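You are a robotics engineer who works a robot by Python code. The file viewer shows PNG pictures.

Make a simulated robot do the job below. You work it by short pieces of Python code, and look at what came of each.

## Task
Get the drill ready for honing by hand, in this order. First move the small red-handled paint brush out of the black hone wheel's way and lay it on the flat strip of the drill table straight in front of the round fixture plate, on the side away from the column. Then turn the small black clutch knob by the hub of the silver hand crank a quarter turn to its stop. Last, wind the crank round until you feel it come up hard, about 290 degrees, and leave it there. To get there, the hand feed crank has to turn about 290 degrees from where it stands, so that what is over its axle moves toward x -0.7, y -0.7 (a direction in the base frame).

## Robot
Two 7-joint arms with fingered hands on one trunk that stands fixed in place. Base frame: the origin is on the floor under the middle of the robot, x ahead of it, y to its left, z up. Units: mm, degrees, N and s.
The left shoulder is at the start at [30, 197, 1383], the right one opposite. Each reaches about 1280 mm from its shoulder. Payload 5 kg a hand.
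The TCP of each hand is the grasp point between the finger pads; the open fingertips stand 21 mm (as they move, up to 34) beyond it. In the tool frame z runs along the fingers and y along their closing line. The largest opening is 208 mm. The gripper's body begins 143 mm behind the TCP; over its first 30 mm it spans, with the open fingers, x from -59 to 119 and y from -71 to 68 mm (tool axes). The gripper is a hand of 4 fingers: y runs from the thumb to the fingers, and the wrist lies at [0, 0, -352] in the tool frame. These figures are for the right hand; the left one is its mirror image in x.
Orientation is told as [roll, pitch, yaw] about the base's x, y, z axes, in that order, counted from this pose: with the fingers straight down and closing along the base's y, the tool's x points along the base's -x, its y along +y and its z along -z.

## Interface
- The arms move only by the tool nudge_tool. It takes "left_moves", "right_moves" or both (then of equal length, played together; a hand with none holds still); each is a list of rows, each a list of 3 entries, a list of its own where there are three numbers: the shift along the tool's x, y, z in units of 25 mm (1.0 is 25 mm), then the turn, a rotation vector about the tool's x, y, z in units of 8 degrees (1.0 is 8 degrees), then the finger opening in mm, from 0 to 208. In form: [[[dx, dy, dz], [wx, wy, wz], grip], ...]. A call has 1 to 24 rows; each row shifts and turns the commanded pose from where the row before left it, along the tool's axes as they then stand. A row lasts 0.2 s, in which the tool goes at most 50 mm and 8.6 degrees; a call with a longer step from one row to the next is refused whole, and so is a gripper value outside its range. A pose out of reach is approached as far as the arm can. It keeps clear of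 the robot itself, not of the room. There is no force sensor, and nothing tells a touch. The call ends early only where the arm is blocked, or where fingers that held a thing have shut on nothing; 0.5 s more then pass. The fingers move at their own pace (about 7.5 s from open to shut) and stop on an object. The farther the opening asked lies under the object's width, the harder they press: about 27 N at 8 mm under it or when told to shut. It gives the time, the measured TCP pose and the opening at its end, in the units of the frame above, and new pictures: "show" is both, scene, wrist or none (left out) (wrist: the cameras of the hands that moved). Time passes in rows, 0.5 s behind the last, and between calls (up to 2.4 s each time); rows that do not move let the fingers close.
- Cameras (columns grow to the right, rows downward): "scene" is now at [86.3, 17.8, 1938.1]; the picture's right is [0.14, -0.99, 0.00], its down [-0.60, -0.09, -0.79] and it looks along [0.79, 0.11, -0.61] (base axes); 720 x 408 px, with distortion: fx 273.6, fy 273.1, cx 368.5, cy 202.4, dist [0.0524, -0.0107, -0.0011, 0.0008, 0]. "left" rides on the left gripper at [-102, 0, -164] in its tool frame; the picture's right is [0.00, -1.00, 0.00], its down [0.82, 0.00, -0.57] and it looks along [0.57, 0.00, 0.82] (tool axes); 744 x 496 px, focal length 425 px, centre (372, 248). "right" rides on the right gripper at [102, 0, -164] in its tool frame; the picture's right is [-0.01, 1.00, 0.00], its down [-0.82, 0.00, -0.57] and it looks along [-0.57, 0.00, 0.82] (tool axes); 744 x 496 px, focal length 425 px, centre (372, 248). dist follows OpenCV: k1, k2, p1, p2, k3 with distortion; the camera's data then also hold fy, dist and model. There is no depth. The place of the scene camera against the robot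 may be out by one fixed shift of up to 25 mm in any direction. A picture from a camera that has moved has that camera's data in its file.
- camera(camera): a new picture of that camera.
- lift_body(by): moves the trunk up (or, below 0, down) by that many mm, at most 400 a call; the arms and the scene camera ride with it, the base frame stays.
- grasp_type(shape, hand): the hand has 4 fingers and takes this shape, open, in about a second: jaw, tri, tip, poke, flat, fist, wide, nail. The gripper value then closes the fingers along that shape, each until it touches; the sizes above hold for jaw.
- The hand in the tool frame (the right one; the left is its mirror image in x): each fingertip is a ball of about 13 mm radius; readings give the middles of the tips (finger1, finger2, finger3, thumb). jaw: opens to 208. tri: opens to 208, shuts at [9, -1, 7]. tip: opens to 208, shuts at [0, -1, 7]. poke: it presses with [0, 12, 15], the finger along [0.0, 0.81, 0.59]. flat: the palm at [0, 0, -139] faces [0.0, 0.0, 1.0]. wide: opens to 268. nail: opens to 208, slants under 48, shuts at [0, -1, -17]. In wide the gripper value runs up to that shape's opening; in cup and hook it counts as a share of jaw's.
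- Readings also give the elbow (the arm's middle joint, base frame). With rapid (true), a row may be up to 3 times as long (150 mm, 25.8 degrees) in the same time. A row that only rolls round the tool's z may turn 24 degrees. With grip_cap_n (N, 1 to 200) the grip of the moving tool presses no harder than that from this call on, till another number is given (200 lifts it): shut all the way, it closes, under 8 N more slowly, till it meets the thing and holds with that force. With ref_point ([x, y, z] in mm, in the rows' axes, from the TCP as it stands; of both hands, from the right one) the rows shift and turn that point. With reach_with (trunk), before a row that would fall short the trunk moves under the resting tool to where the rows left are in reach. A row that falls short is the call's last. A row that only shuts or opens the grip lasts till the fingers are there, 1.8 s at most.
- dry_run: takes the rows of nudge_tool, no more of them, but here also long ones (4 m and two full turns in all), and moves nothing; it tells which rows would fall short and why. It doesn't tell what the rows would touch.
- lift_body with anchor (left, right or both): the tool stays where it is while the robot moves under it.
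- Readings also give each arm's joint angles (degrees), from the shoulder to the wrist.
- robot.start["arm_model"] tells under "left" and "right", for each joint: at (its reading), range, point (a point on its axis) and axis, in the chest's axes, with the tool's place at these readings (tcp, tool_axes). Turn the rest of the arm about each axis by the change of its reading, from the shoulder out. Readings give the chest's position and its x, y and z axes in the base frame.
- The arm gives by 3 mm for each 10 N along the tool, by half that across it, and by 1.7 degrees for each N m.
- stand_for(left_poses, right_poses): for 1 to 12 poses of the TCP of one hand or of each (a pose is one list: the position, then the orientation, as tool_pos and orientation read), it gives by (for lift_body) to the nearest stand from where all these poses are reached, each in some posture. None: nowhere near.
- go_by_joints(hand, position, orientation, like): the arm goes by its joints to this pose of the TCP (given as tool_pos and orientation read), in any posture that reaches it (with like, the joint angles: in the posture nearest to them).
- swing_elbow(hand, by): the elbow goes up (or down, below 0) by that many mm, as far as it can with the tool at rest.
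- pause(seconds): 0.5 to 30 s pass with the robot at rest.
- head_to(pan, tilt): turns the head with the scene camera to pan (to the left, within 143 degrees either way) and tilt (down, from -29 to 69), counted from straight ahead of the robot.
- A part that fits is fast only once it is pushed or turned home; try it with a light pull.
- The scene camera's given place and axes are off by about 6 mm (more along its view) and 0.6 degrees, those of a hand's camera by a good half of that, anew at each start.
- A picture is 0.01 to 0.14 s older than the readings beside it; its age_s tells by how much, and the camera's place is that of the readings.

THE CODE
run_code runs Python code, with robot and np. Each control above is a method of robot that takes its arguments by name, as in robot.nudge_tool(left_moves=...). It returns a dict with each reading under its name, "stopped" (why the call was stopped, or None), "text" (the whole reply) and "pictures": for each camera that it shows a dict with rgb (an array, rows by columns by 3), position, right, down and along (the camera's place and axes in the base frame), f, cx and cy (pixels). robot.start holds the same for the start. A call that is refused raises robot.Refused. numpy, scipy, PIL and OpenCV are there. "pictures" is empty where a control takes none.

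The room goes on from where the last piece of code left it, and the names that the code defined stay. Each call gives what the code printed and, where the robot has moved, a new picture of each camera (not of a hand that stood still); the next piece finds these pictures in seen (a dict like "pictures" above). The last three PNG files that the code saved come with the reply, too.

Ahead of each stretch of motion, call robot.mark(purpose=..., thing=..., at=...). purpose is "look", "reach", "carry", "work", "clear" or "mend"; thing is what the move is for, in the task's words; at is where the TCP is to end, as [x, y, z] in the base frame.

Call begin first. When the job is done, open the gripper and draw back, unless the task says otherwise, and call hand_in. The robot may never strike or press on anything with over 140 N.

Request:
begin()

```text
The code runs in /workdir/runs/start0.
clock: 0.0
left_tool_pos: [523.9, 505.5, 1636.6]
left_orientation: [-0.3, 0.0, 0.1]
left_grip_width: 207.8
left_shape: jaw
left_fingertips: [[-37.2, 116.9, 8.1], [-0.4, 117.1, 8.2], [36.7, 117.2, 7.6], [0.0, -120.5, 6.0]]
left_joint angles: [6.7, 7.2, -3.1, 60.3, -20.4, 107.8, 73.1]
left_elbow: [134.3, 371.7, 1815.6]
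right_tool_pos: [640.5, -125.4, 1561.5]
right_orientation: [-0.1, 0.0, 0.1]
right_grip_width: 208.3
right_shape: jaw
right_fingertips: [[37.3, 116.0, 8.3], [0.6, 116.0, 9.7], [-37.5, 115.5, 8.9], [-0.1, -119.4, 6.4]]
right_joint angles: [-15.2, 21.4, 10.8, 68.3, -22.3, 98.8, -66.3]
right_elbow: [237.4, -285.5, 1807.9]
trunk travel left (down, up): [-236.0, 254.0]
chest position: [3.5, 1.5, 1381.2]
chest axes: [[1.0, -0.0002, -0.0032], [0.0002, 1.0, -0.0012], [0.0032, 0.0012, 1.0]]
head pan, tilt: [8.1, 37.3]
at 0 s; pictures: scene, right, left
```

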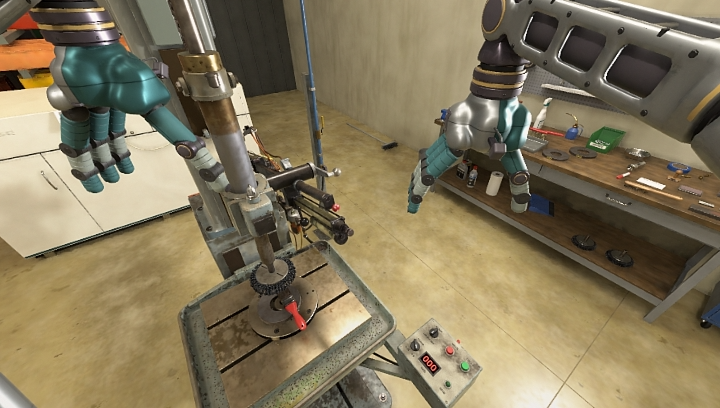

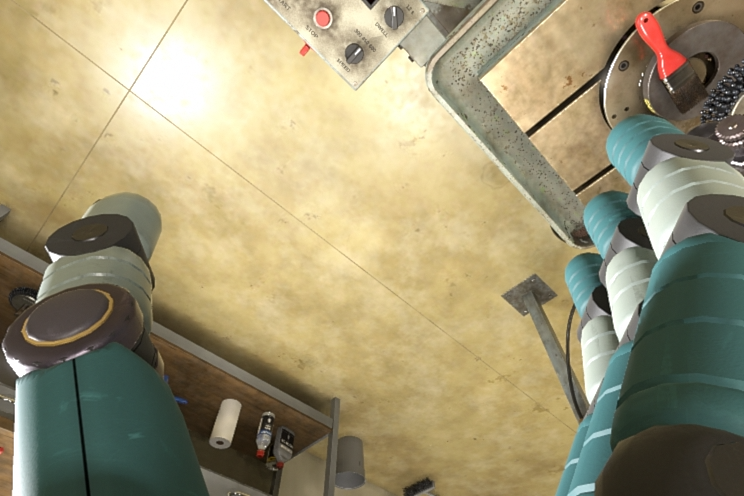

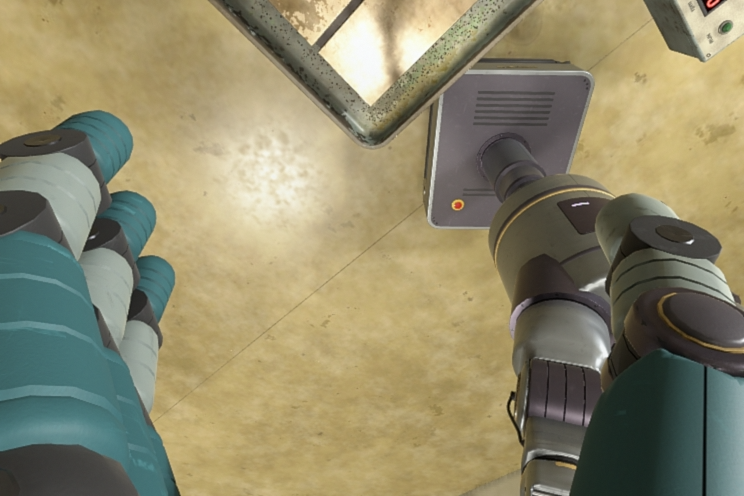

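```python
import numpy as np, cv2
from PIL import Image
s=robot.start
print(s.keys())
for k,v in s['pictures'].items():
    print(k,{a:b for a,b in v.items() if a!='rgb'})
print(s['arm_model'])
def crop(p,x0,y0,x1,y1,k,name):
    im=Image.fromarray(np.asarray(p['rgb']).astype('uint8')).crop((x0,y0,x1,y1)).resize(((x1-x0)*k,(y1-y0)*k),Image.LANCZOS); im.save(name)
P0=s['pictures']
crop(P0['scene'],200,130,380,270,6,'a.png')
crop(P0['scene'],170,230,410,408,5,'b.png')
crop(P0['right'],540,0,744,200,5,'c.png')
```

```text
dict_keys(['stopped', 'text', 'clock', 'left_tool_pos', 'left_orientation', 'left_grip_width', 'left_shape', 'left_fingertips', 'left_joint angles', 'left_elbow', 'right_tool_pos', 'right_orientation', 'right_grip_width', 'right_shape', 'right_fingertips', 'right_joint angles', 'right_elbow', 'trunk travel left (down, up)', 'chest position', 'chest axes', 'head pan, tilt', 'pictures', 'arm_model'])
scene {'position': array([  86.3,   17.8, 1938.1]), 'right': array([ 1.406e-01, -9.901e-01,  7.000e-04]), 'down': array([-0.6019, -0.086 , -0.7939]), 'along': array([ 0.7861,  0.1112, -0.608 ]), 'f': 273.6, 'cx': 368.5, 'cy': 202.4, 'fy': 273.1, 'dist': array([ 0.0524, -0.0107, -0.0011,  0.0008,  0.    ]), 'model': 'radial', 'age_s': 0.018}
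right {'position': array([ 538. , -124.8, 1726.9]), 'right': array([ 0.0045,  1.    , -0.0023]), 'down': array([ 0.821 , -0.0023,  0.5708]), 'along': array([ 0.5708, -0.0044, -0.8211]), 'f': 424.6, 'cx': 372.0, 'cy': 248.0, 'age_s': 0.043}
left {'position': array([ 625.3,  507.6, 1799.9]), 'right': array([ 3.8e-03, -1.0e+00,  9.0e-04]), 'down': array([-0.8197, -0.0026,  0.5729]), 'along': array([-0.5729, -0.0029, -0.8197]), 'f': 424.6, 'cx': 372.0, 'cy': 248.0, 'age_s': 0.027}
{'left': {'at': [6.68, 7.18, -3.11, 60.28, -20.35, 107.78, 73.12], 'range': [[-129.0, 129.0], [-84.0, 118.0], [-147.0, 147.0], [2.0, 147.0], [-164.0, 164.0], [-115.0, 115.0], [-172.0, 172.0]], 'point': [[26.1, 134.4, -165.3], [25.6, 195.3, 2.0], [43.0, 245.9, 135.2], [125.7, 369.1, 438.5], [237.9, 418.8, 520.8], [511.0, 501.6, 614.1], [511.4, 501.7, 544.1]], 'axis': [[-0.003, 0.3418, 0.9398], [-0.1153, 0.9334, -0.3399], [-0.1212, -0.3528, -0.9278], [-0.1685, 0.9284, -0.331], [-0.9096, -0.2759, -0.3107], [-0.2901, 0.957, -0.0004], [-0.0055, -0.0012, 1.0]], 'slides': [False, False, False, False, False, False, False], 'tcp': [513.0, 502.0, 261.9], 'tool_axes': [[-1.0, 0.0002, -0.0055], [0.0002, 1.0, 0.0012], [0.0055, 0.0012, -1.0]]}, 'right': {'at': [-15.19, 21.43, 10.78, 68.32, -22.27, 98.83, -66.33], 'range': [[-129.0, 129.0], [-84.0, 118.0], [-147.0, 147.0], [2.0, 147.0], [-164.0, 164.0], [-115.0, 115.0], [-172.0, 172.0]], 'point': [[26.1, -137.2, -165.6], [25.6, -198.5, 1.6], [75.8, -231.5, 131.9], [228.8, -286.3, 427.8], [357.3, -247.8, 489.7], [628.9, -128.8, 537.5], [629.3, -128.7, 467.5]], 'axis': [[0.003, 0.344, -0.939], [-0.2631, 0.9062, 0.3311], [0.3497, -0.2303, 0.9081], [-0.4266, 0.8239, 0.3732], [0.9043, 0.3962, 0.159], [-0.4012, 0.916, -0.0011], [0.0056, 0.0013, -1.0]], 'slides': [False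, False, False, False, False, False, False], 'tcp': [630.8, -128.4, 185.3], 'tool_axes': [[-1.0, 0.0004, -0.0056], [0.0004, 1.0, 0.0013], [0.0056, 0.0013, -1.0]]}}
at 0 s; pictures: a.png, b.png, c.png
```

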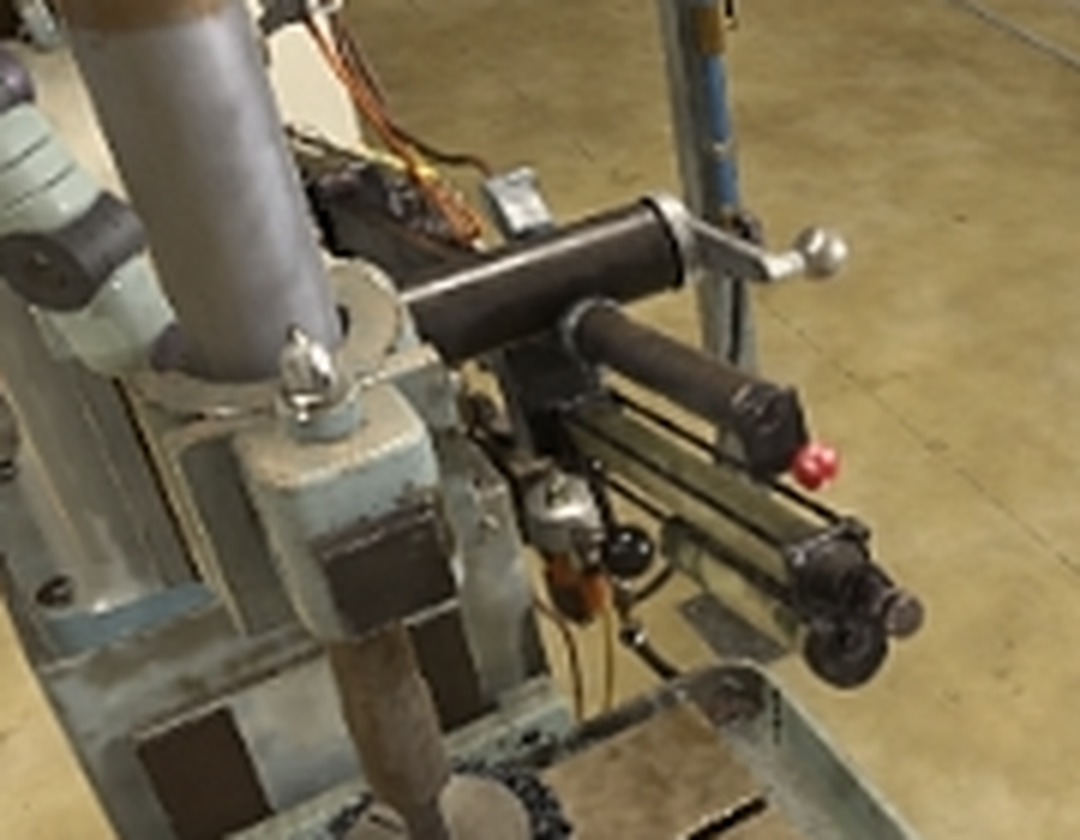

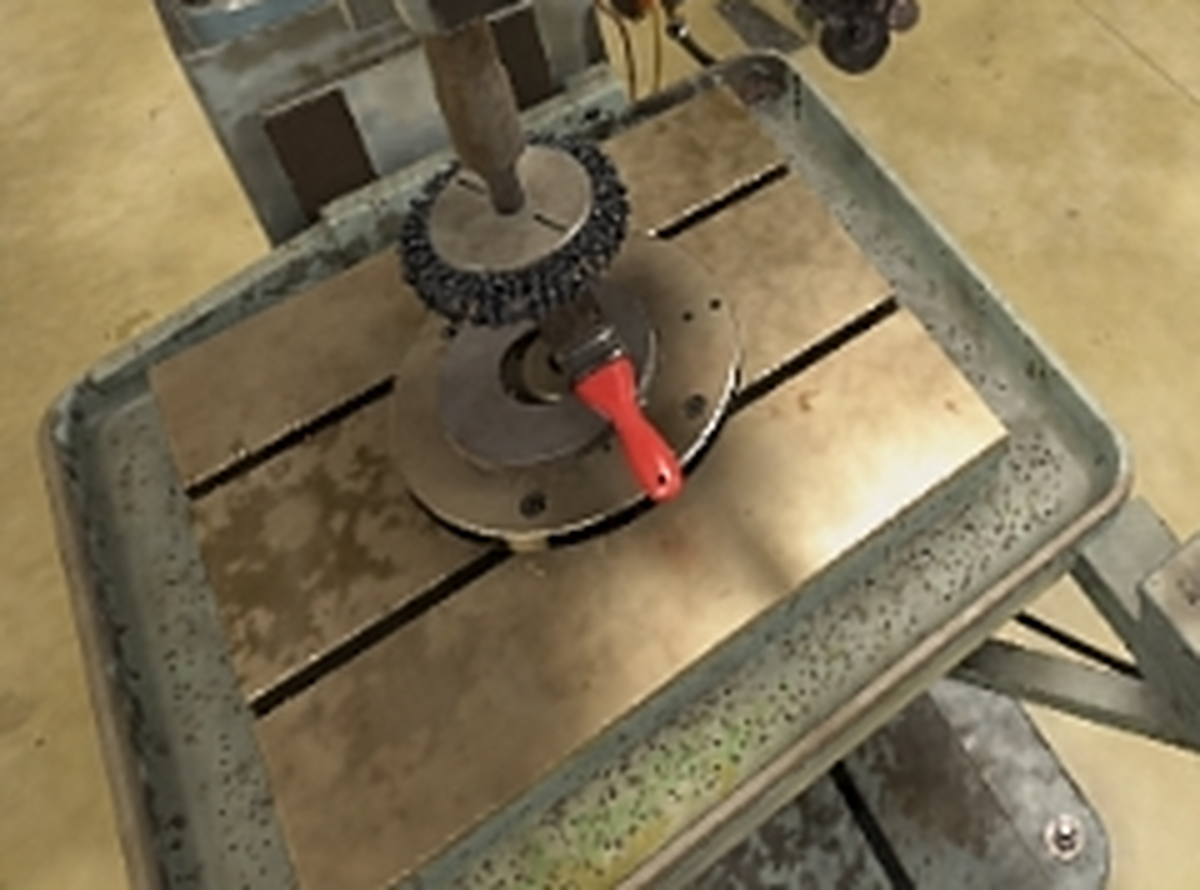

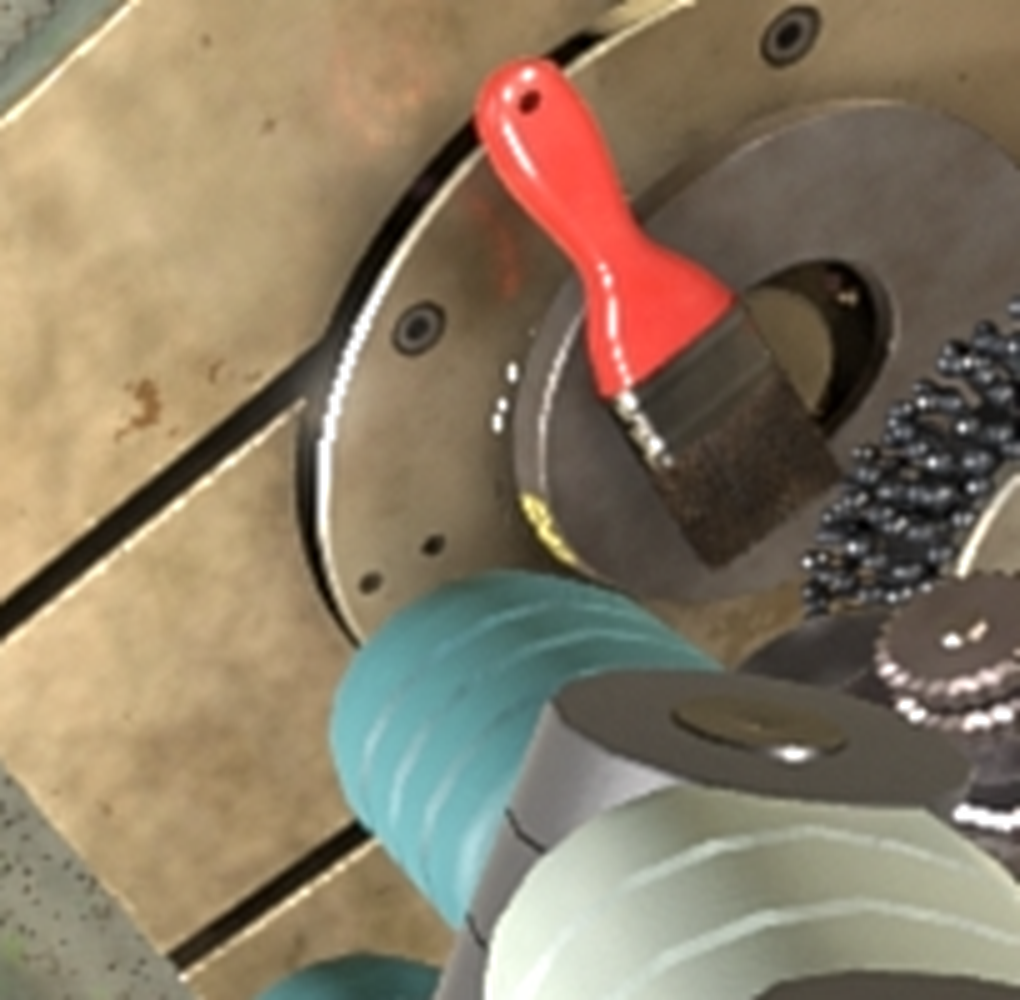

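```python
from scipy.spatial.transform import Rotation as Rot
np.set_printoptions(precision=1,suppress=True)
def ray(p,u,v):
    if 'dist' in p and p['dist'] is not None:
        K=np.array([[p['f'],0,p['cx']],[0,p.get('fy',p['f']),p['cy']],[0,0,1]])
        x,y=cv2.undistortPoints(np.array([[[u,v]]],float),K,np.array(p['dist'],float))[0,0]
    else:
        x=(u-p['cx'])/p['f'];y=(v-p['cy'])/p['f']
    d=np.array(p['along'])+x*np.array(p['right'])+y*np.array(p['down'])
    return np.array(p['position'],float),d/np.linalg.norm(d)
def proj(p,X):
    X=np.atleast_2d(np.array(X,float))-p['position']
    c=np.stack([X@p['right'],X@p['down'],X@p['along']],1)
    K=np.array([[p['f'],0,p['cx']],[0,p.get('fy',p['f']),p['cy']],[0,0,1]])
    d=np.array(p['dist'],float) if p.get('dist') is not None else np.zeros(5)
    return cv2.projectPoints(c,np.zeros(3),np.zeros(3),K,d)[0][:,0]
def tri(*obs):
    A=np.zeros((3,3));b=np.zeros(3);rs=[]
    for p,u,v in obs:
        o,d=ray(p,u,v);M=np.eye(3)-np.outer(d,d);A+=M;b+=M@o;rs.append((o,M))
    X=np.linalg.solve(A,b)
    return X,np.array([np.linalg.norm(M@(X-o)) for o,M in rs])
def onz(p,u,v,z):
    o,d=ray(p,u,v);return o+d*(z-o[2])/d[2]
S,R_,L_=P0['scene'],P0['right'],P0['left']
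def b(u,v):return (S,170+u/5-.5,230+v/5-.5)
def c(u,v):return (R_,540+u/5-.5,v/5-.5)
print('hole',tri(b(662,479),c(529,99)))
print('ferrule corner1',tri(b(628,356),c(605,397)))
print('ferrule corner2',tri(b(574,387),c(736,297)))
print('screw1',tri(b(695,406),c(419,327)))
print('screw2',tri(b(533,504),c(790,36)))
print('small hole',tri(b(715,303),c(370,582)))
print('small hole',tri(b(688,316),c(432,545)))
print('table corner',tri(b(1008,434),(R_,480,80)))
print('slot end',tri(b(897,302),(R_,527,134)))
print('slot end2',tri(b(787,169),(R_,576,191)))
print('rust',tri(b(805,402),c(146,403)))
crop(R_,400,0,744,260,3,'a.png')
crop(L_,200,0,560,160,3,'b.png')
Image.fromarray(S['rgb']).resize((1440,816),Image.LANCZOS).save('c.png')
```

```text
hole (array([639.9, 374.8, 841.7]), array([2.1, 2.1]))
ferrule corner1 (array([744.8, 443. , 841.2]), array([2.3, 2.3]))
ferrule corner2 (array([707.5, 477.1, 845. ]), array([2.1, 2.1]))
screw1 (array([725.6, 379.6, 806.9]), array([2.2, 2.2]))
screw2 (array([623.3, 485.8, 805.9]), array([2.2, 2.2]))
small hole (array([829.4, 393.4, 807.3]), array([1.4, 1.4]))
small hole (array([813.8, 415.3, 805.6]), array([2., 2.]))
table corner (array([764.4, 103.8, 761. ]), array([2.9, 2.9]))
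slot end (array([884.5, 230.2, 763.2]), array([2.1, 2.1]))
slot end2 (array([1029.9,  381.2,  767.6]), array([2.5, 2.5]))
rust (array([762.9, 291.9, 771.9]), array([2.4, 2.4]))
at 0 s; pictures: a.png, b.png, c.png
```

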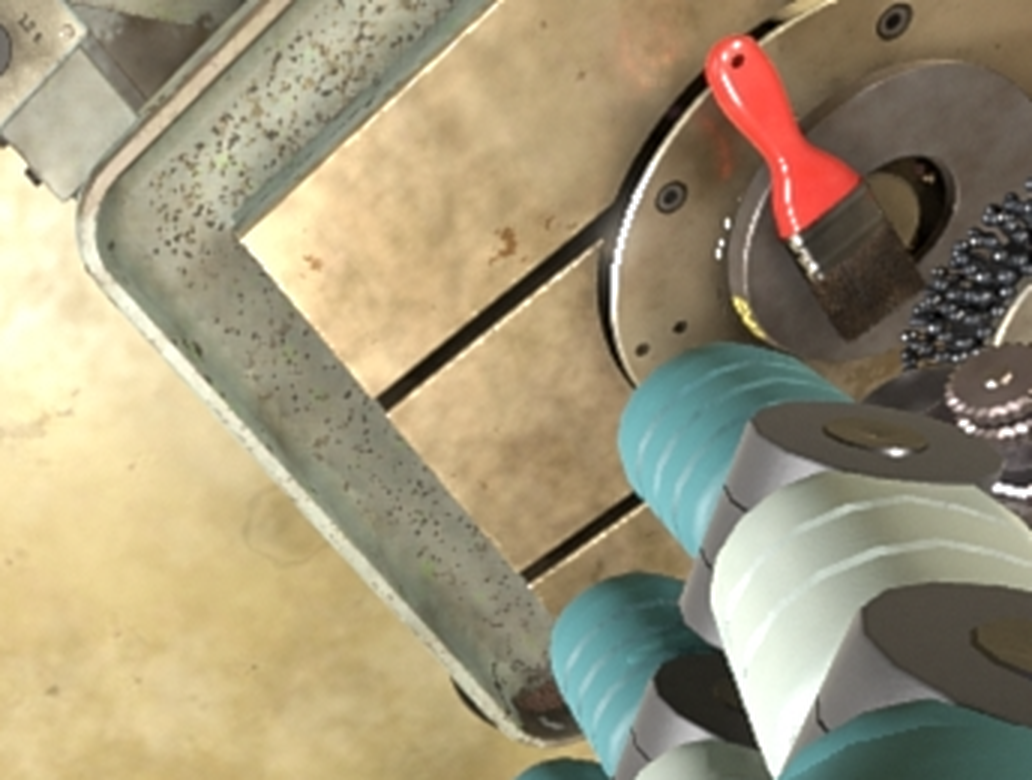

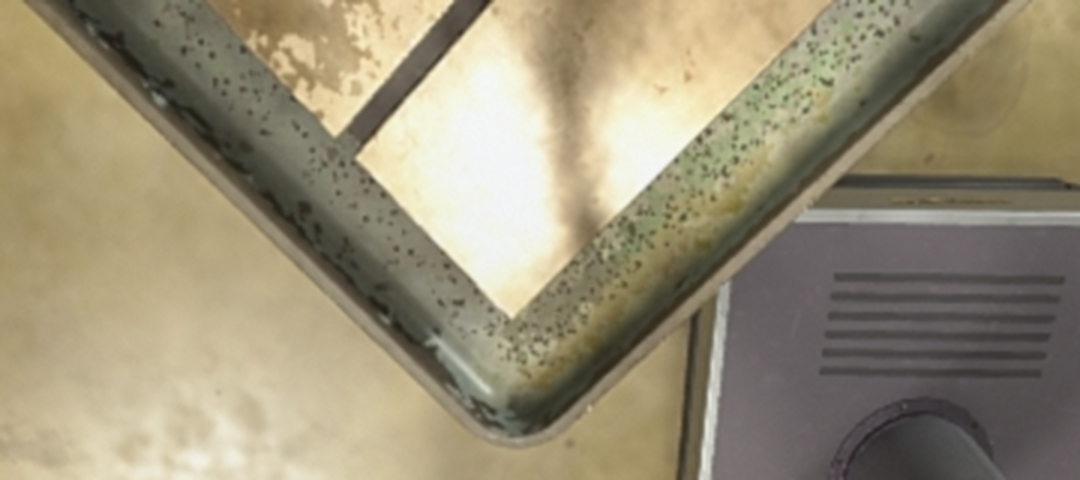

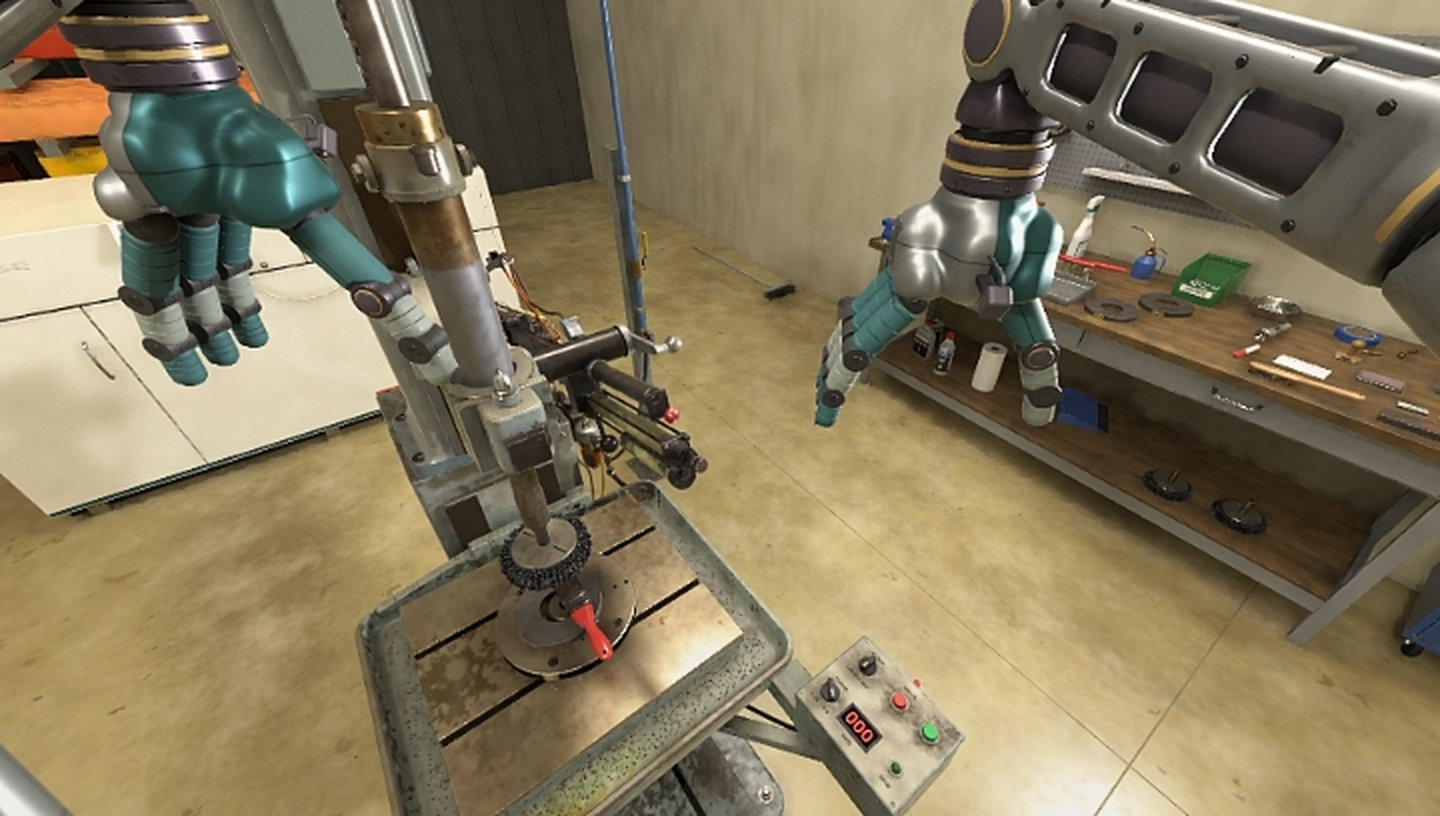

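```python
robot.mark(purpose="look",thing="the drill and its silver hand crank",at=[640.5,-125.4,1561.5])
r=robot.head_to(pan=-15,tilt=24)
print(r['text'])
S1=r['pictures']['scene']
print({a:b_ for a,b_ in S1.items() if a!='rgb'})
Image.fromarray(S1['rgb']).resize((1440,816),Image.LANCZOS).save('c.png')
crop(S1,60,190,280,380,5,'a.png')
```

```text
clock: 1.3
left_tool_pos: [523.9, 505.6, 1636.5]
left_orientation: [-0.3, 0.0, 0.1]
left_grip_width: 207.8
left_shape: jaw
left_fingertips: [[-37.2, 116.9, 8.1], [-0.4, 117.1, 8.2], [36.7, 117.2, 7.6], [0.0, -120.5, 6.0]]
left_joint angles: [6.7, 7.2, -3.1, 60.2, -20.3, 107.9, 73.1]
left_elbow: [134.3, 371.7, 1815.6]
right_tool_pos: [640.6, -125.2, 1561.4]
right_orientation: [-0.1, 0.1, 0.1]
right_grip_width: 208.3
right_shape: jaw
right_fingertips: [[37.3, 116.0, 8.3], [0.6, 116.0, 9.7], [-37.5, 115.5, 8.9], [-0.1, -119.4, 6.4]]
right_joint angles: [-15.2, 21.5, 10.8, 68.3, -22.3, 98.9, -66.3]
right_elbow: [235.0, -286.7, 1811.6]
trunk travel left (down, up): [-236.0, 254.0]
chest position: [3.7, 1.5, 1381.2]
chest axes: [[1.0, 0.0, -0.0032], [0.0, 1.0, -0.0011], [0.0032, 0.0011, 1.0]]
head pan, tilt: [-14.9, 24.0]
{'position': array([  92.8,  -28.8, 1965. ]), 'right': array([-0.3, -1. ,  0. ]), 'down': array([-0.4,  0.1, -0.9]), 'along': array([ 0.9, -0.2, -0.4]), 'f': 273.6, 'cx': 368.5, 'cy': 202.4, 'fy': 273.1, 'dist': array([ 0.1, -0. , -0. ,  0. ,  0. ]), 'model': 'radial', 'age_s': 0.027}
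at 1 s; pictures: scene, c.png, a.png
```

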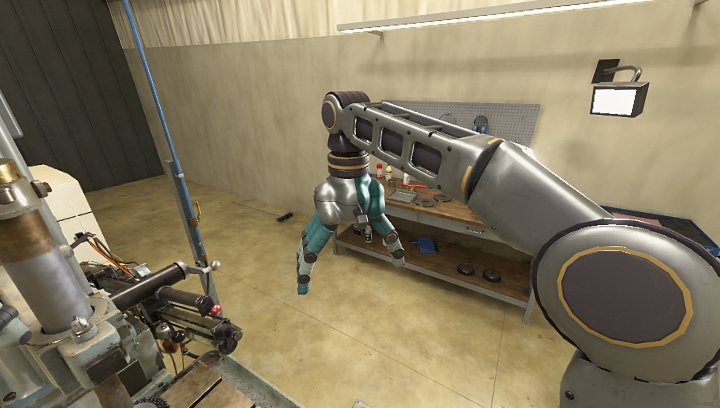

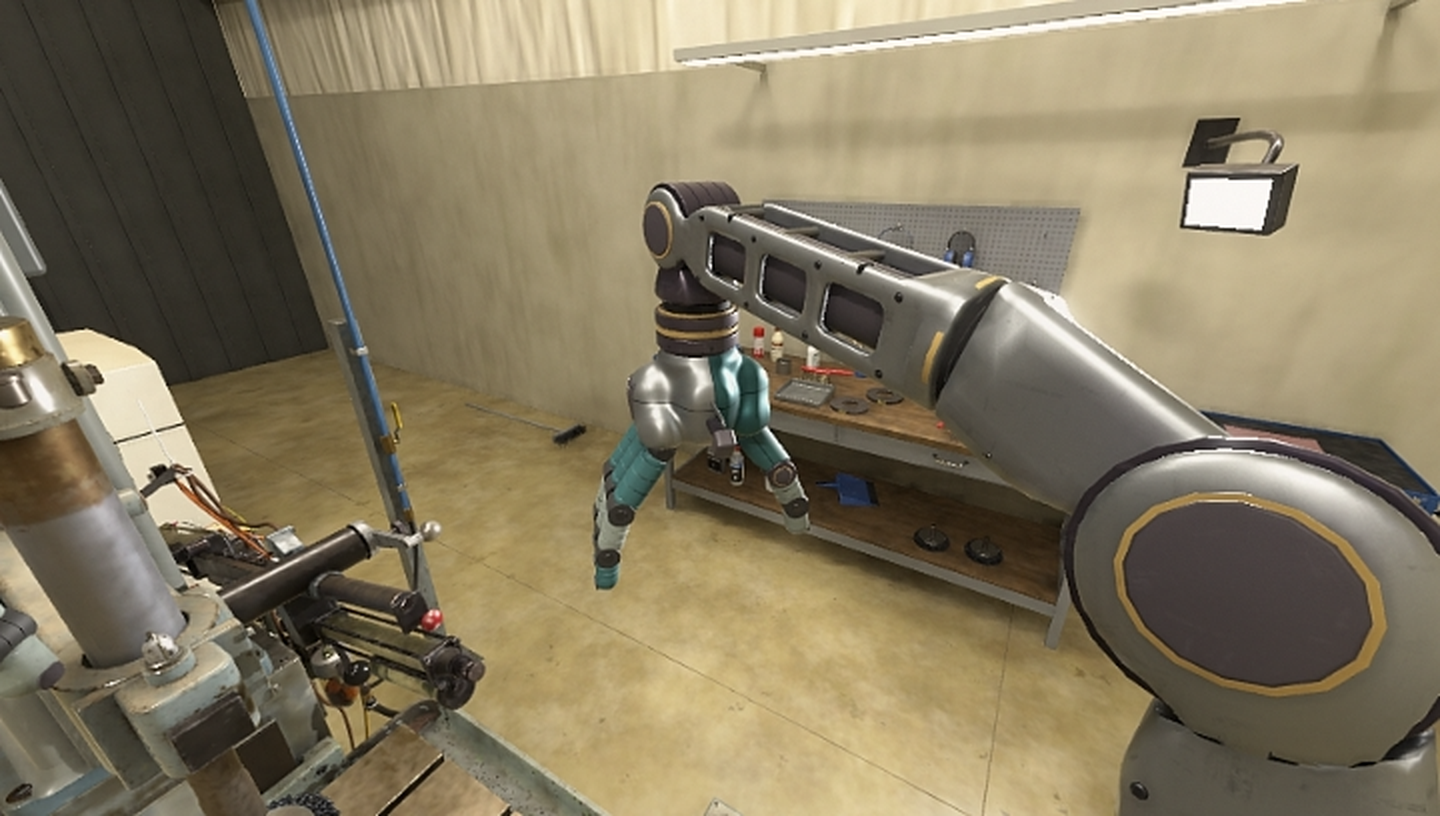

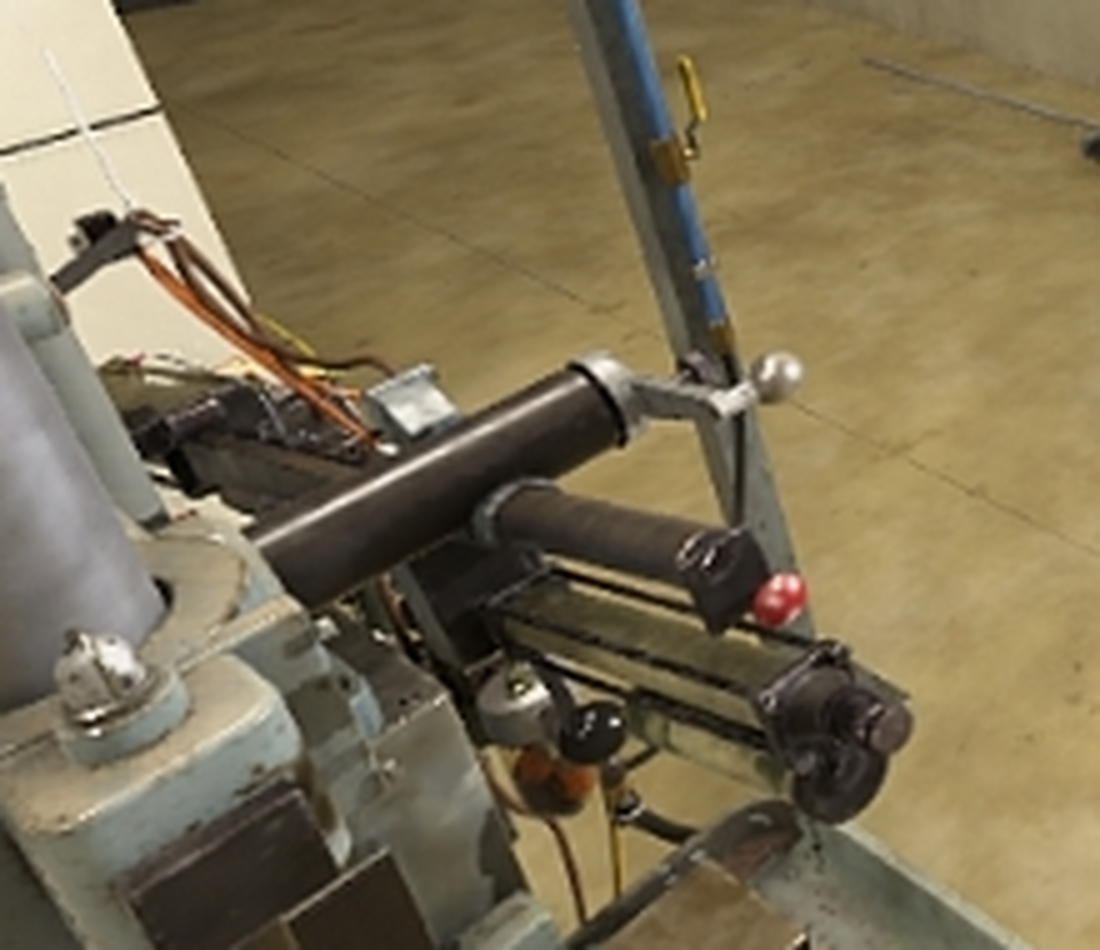

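```python
r=robot.head_to(pan=55,tilt=24)
S2=r['pictures']['scene']
print(S2['position'])
def a0(u,v):return (S,200+u/6-.5,130+v/6-.5)
def a1(u,v):return (S1,60+u/5-.5,190+v/5-.5)
print(tri(a0(821,252),a1(777,377)))
print(tri(a0(816,466),a1(780,600)))
Image.fromarray(S2['rgb']).resize((1440,816),Image.LANCZOS).save('c.png')
crop(S2,420,200,640,390,5,'a.png')
```

```text
[  45.5  100.9 1965. ]
(array([ 869.1,  239.2, 1453. ]), array([0.6, 0.6]))
(array([ 675.7,  195.7, 1454.5]), array([0.3, 0.3]))
at 3 s; pictures: scene, c.png, a.png
```

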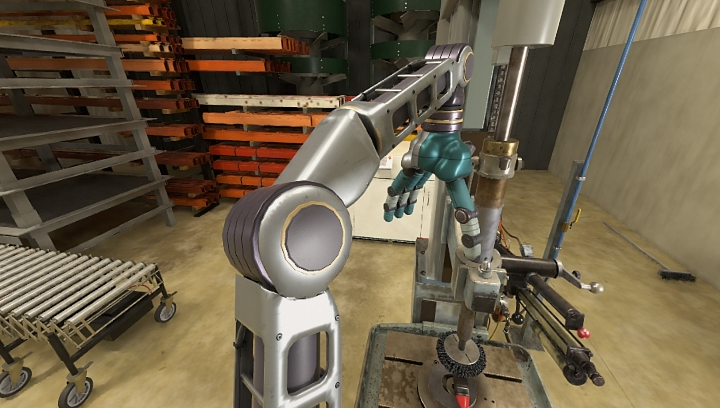

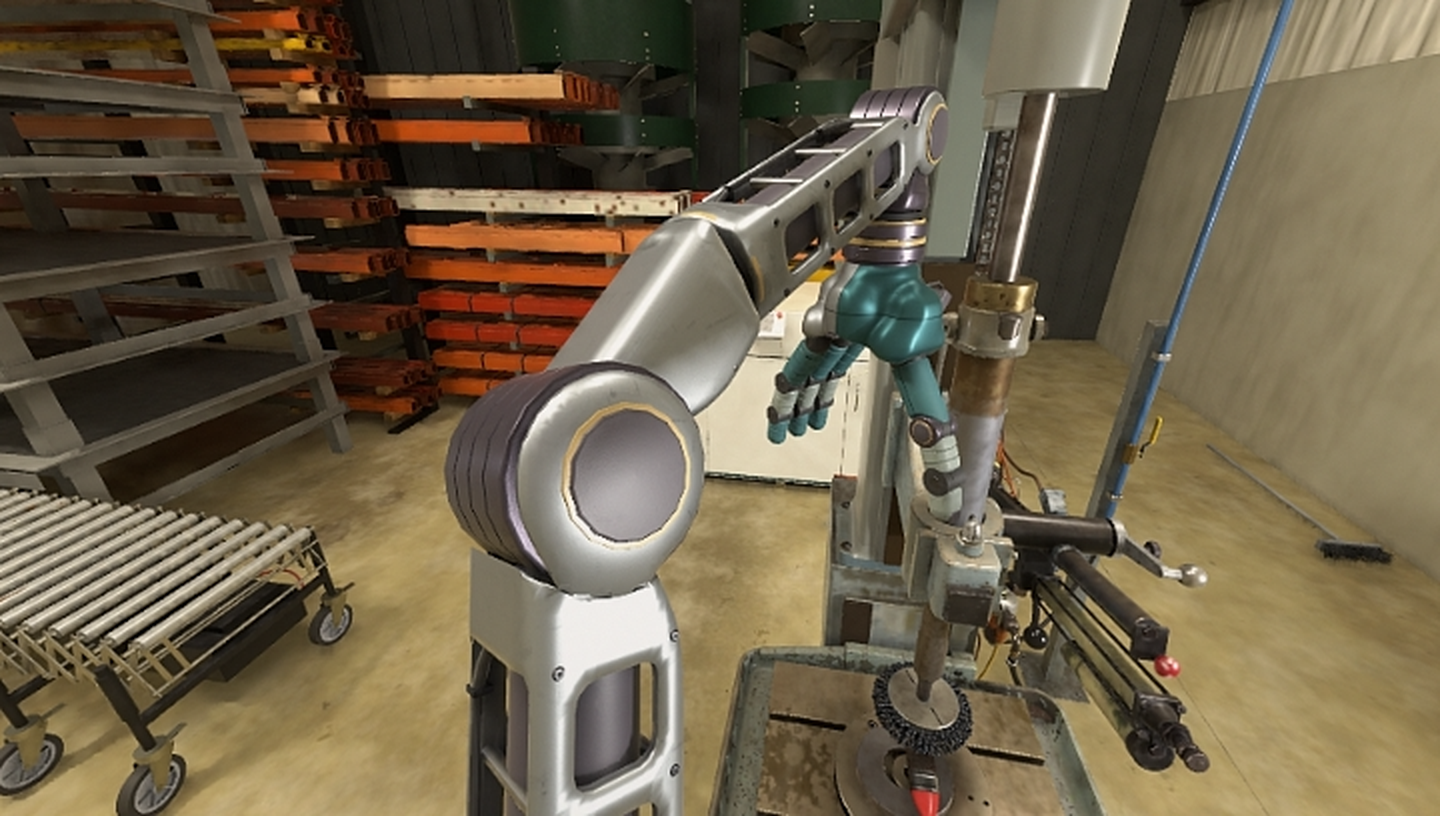

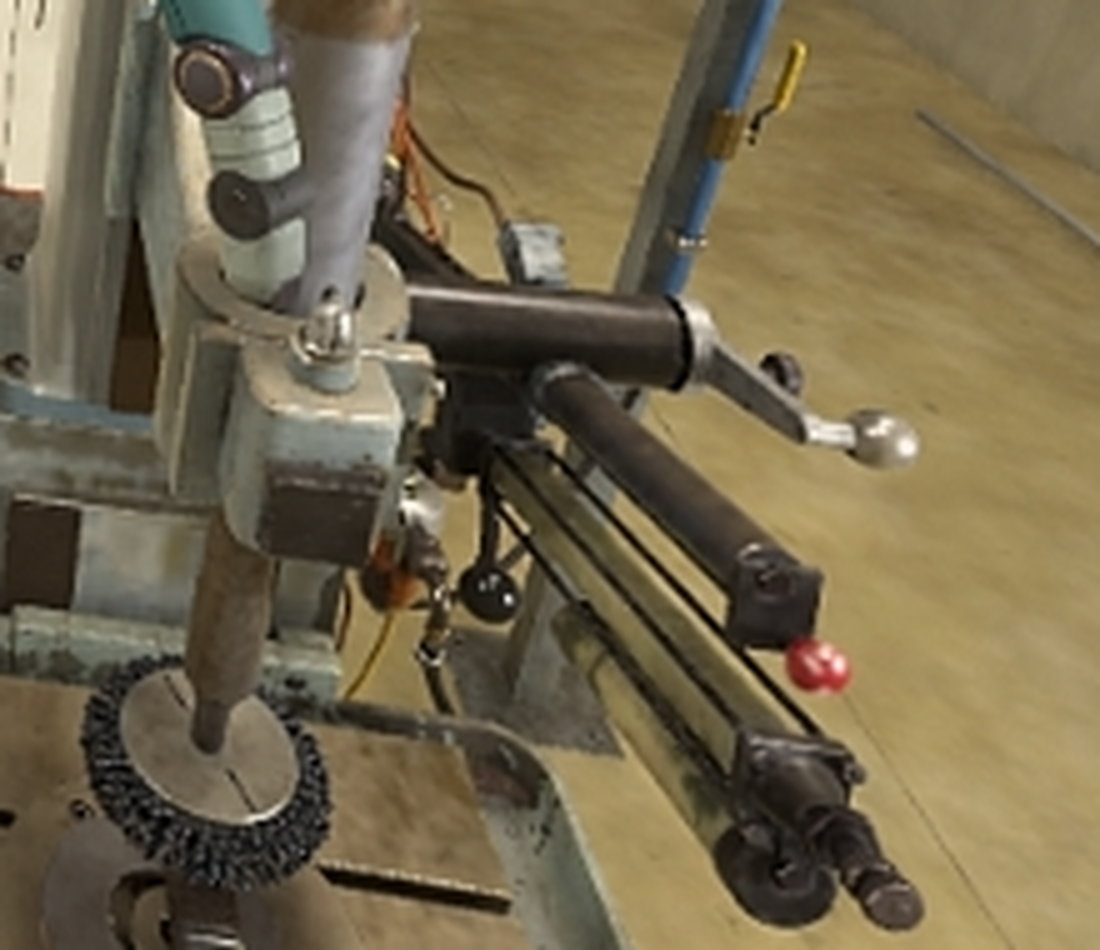

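```python
def a2(u,v):return (S2,420+u/5-.5,200+v/5-.5)
feat={
'ball':[a0(821,252),a1(777,377),a2(884,438)],
'red':[a0(816,466),a1(780,600),a2(818,666)],
'knob':[a0(742,228),a1(700,371),a2(782,374)],
'hub':[a0(672,237),a1(610,395),a2(697,340)],
'elbow':[a0(772,268),a1(722,403),a2(808,430)],
'cyl end':[a0(903,615),a1(888,727),a2(895,904)],
'oiler top':[a0(296,330),a1(75,635),a2(331,292)],
'blackball':[a0(627,549),a1(591,733),a2(489,592)],
'disc':[a0(845,651),a1(838,780),a2(777,872)],
'plate tr':[a0(435,511),a1(296,788),a2(381,490)],
'plate tl':[a0(315,560),a1(125,885),a2(272,476)],
'hone c':[b(510,208),a2(207,745)],
'slot end2':[b(787,169),a2(512,905)],
}
for k,v in feat.items(): print(k,*tri(*v))
def l(u,v):return (L_,200+u/3-.5,v/3-.5)
print('slot left end',tri(l(345,150),b(254,712)))
print(onz(*l(512,318),765),onz(*l(345,150),765))
# fingertip projection check
def Rm(o): return Rot.from_euler('xyz',o,degrees=True).as_matrix()@np.diag([-1.,1,-1])
for h in ['left','right']:
    T=np.array(s[h+'_fingertips'])@Rm(s[h+'_orientation']).T+s[h+'_tool_pos']
    print(h,proj(S,T),proj(S1,T),proj(S2,T))
def overlay(p,pts,box,k,name):
    x0,y0,x1,y1=box
    im=np.array(Image.fromarray(np.asarray(p['rgb']).astype('uint8')).crop(box).resize(((x1-x0)*k,(y1-y0)*k),Image.LANCZOS)).copy()
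    for X in pts:
        rad=3
        if len(X)==4:
            rad=int(X[3]*p['f']/((np.array(X[:3])-p['position'])@p['along'])*k)
        q=proj(p,X[:3])[0]
        if np.all(np.abs(q)<1e4) and rad>0: cv2.circle(im,(int((q[0]+.5-x0)*k),int((q[1]+.5-y0)*k)),rad,(0,255,0),1)
    Image.fromarray(im).save(name)
TT=[list(t)+[13] for h in ['left','right'] for t in np.array(s[h+'_fingertips'])@Rm(s[h+'_orientation']).T+s[h+'_tool_pos']]
overlay(S,TT,(50,120,570,240),3,'a.png')
overlay(S1,TT,(270,220,430,310),6,'b.png')
overlay(S2,TT,(370,180,500,280),6,'c.png')
```

```text
ball [ 859.1  236.  1460.4] [0.8 1.3 1.7]
red [ 681.9  197.8 1450.2] [0.4 1.1 1.5]
knob [ 909.3  294.9 1440.4] [3.2 3.  1. ]
hub [ 878.4  328.8 1452.7] [2.3 1.8 3.6]
elbow [ 848.8  262.7 1453.4] [0.1 0.3 0.2]
cyl end [ 608.4  141.8 1429.4] [0.6 0.1 0.6]
oiler top [ 649.7  421.7 1527.2] [1.  0.9 0.7]
blackball [ 867.4  389.9 1210.7] [1.2 1.1 0.5]
disc [ 637.7  178.1 1374.4] [1.6 1.5 3.1]
plate tr [ 627.3  364.5 1447.7] [0.3 0.6 0.9]
plate tl [ 592.8  403.9 1446.1] [2.8 2.5 0.6]
hone c [ 682.3  463.  1118.3] [0. 0.]
slot end2 [936.7 344.1 883.9] [2.2 2.2]
slot left end (array([450.6, 630. , 795.1]), array([1.5, 1.5]))
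[320.7 509.9 765. ] [444.3 634.9 765. ]
left [[129.8 161.2]
 [115.2 169.6]
 [ 98.7 178.6]
 [221.9 177.4]] [[-168.5  336.8]
 [-195.8  356.5]
 [-216.9  375.6]
 [  17.   323. ]] [[410.9 206.1]
 [401.2 209.2]
 [391.1 212.4]
 [474.2 246.4]]
right [[411.2 201.1]
 [411.4 192.6]
 [411.9 183.8]
 [515.2 199.2]] [[300.9 280.9]
 [300.4 271.2]
 [300.  261.4]
 [394.6 254.6]] [[770.2 417.5]
 [772.3 401.4]
 [775.6 385.5]
 [423.2 225.1]]
at 3 s; pictures: a.png, b.png, c.png
```

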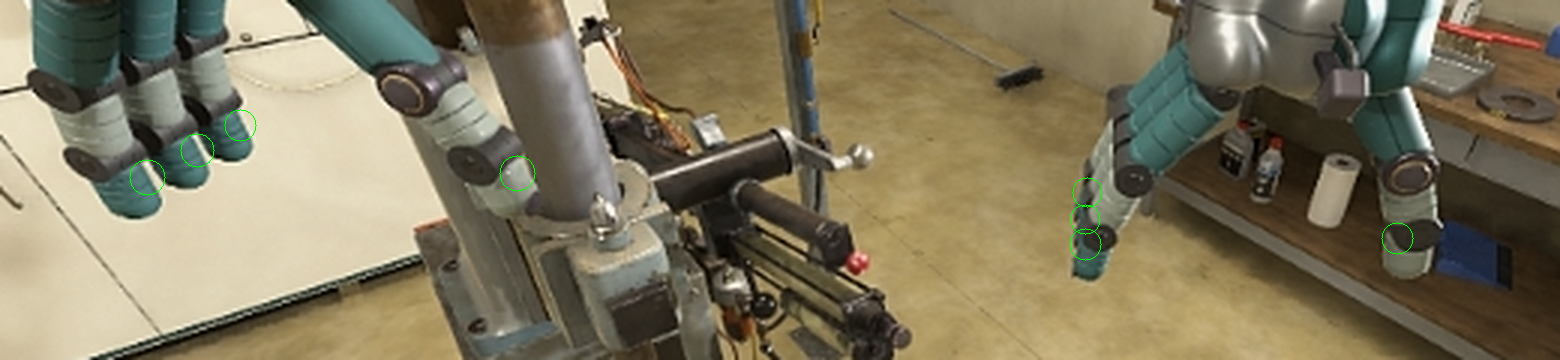

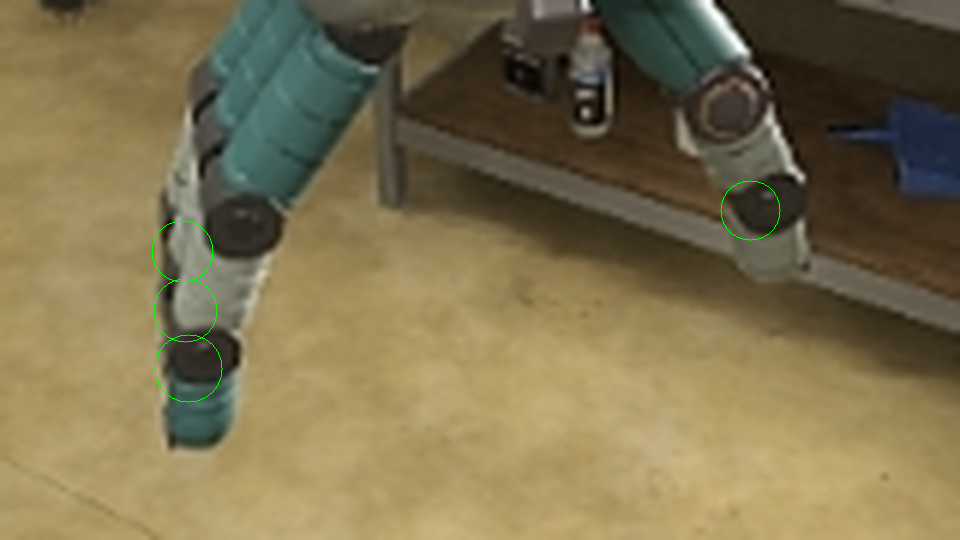

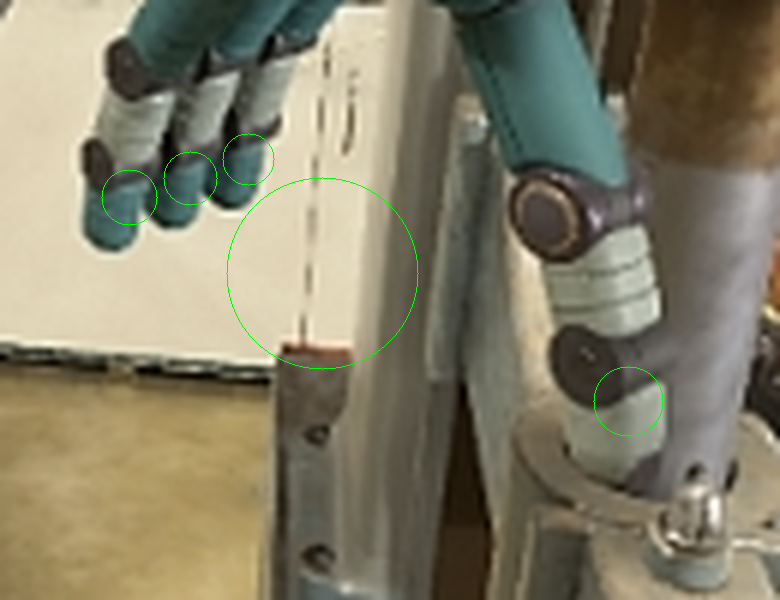

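```python
overlay(R_,TT[4:],(0,0,744,496),2,'a.png')
overlay(L_,TT[:4],(0,0,744,496),2,'b.png')
crop(S,385,305,500,408,9,'c.png')
```

```text
at 3 s; pictures: a.png, b.png, c.png
```

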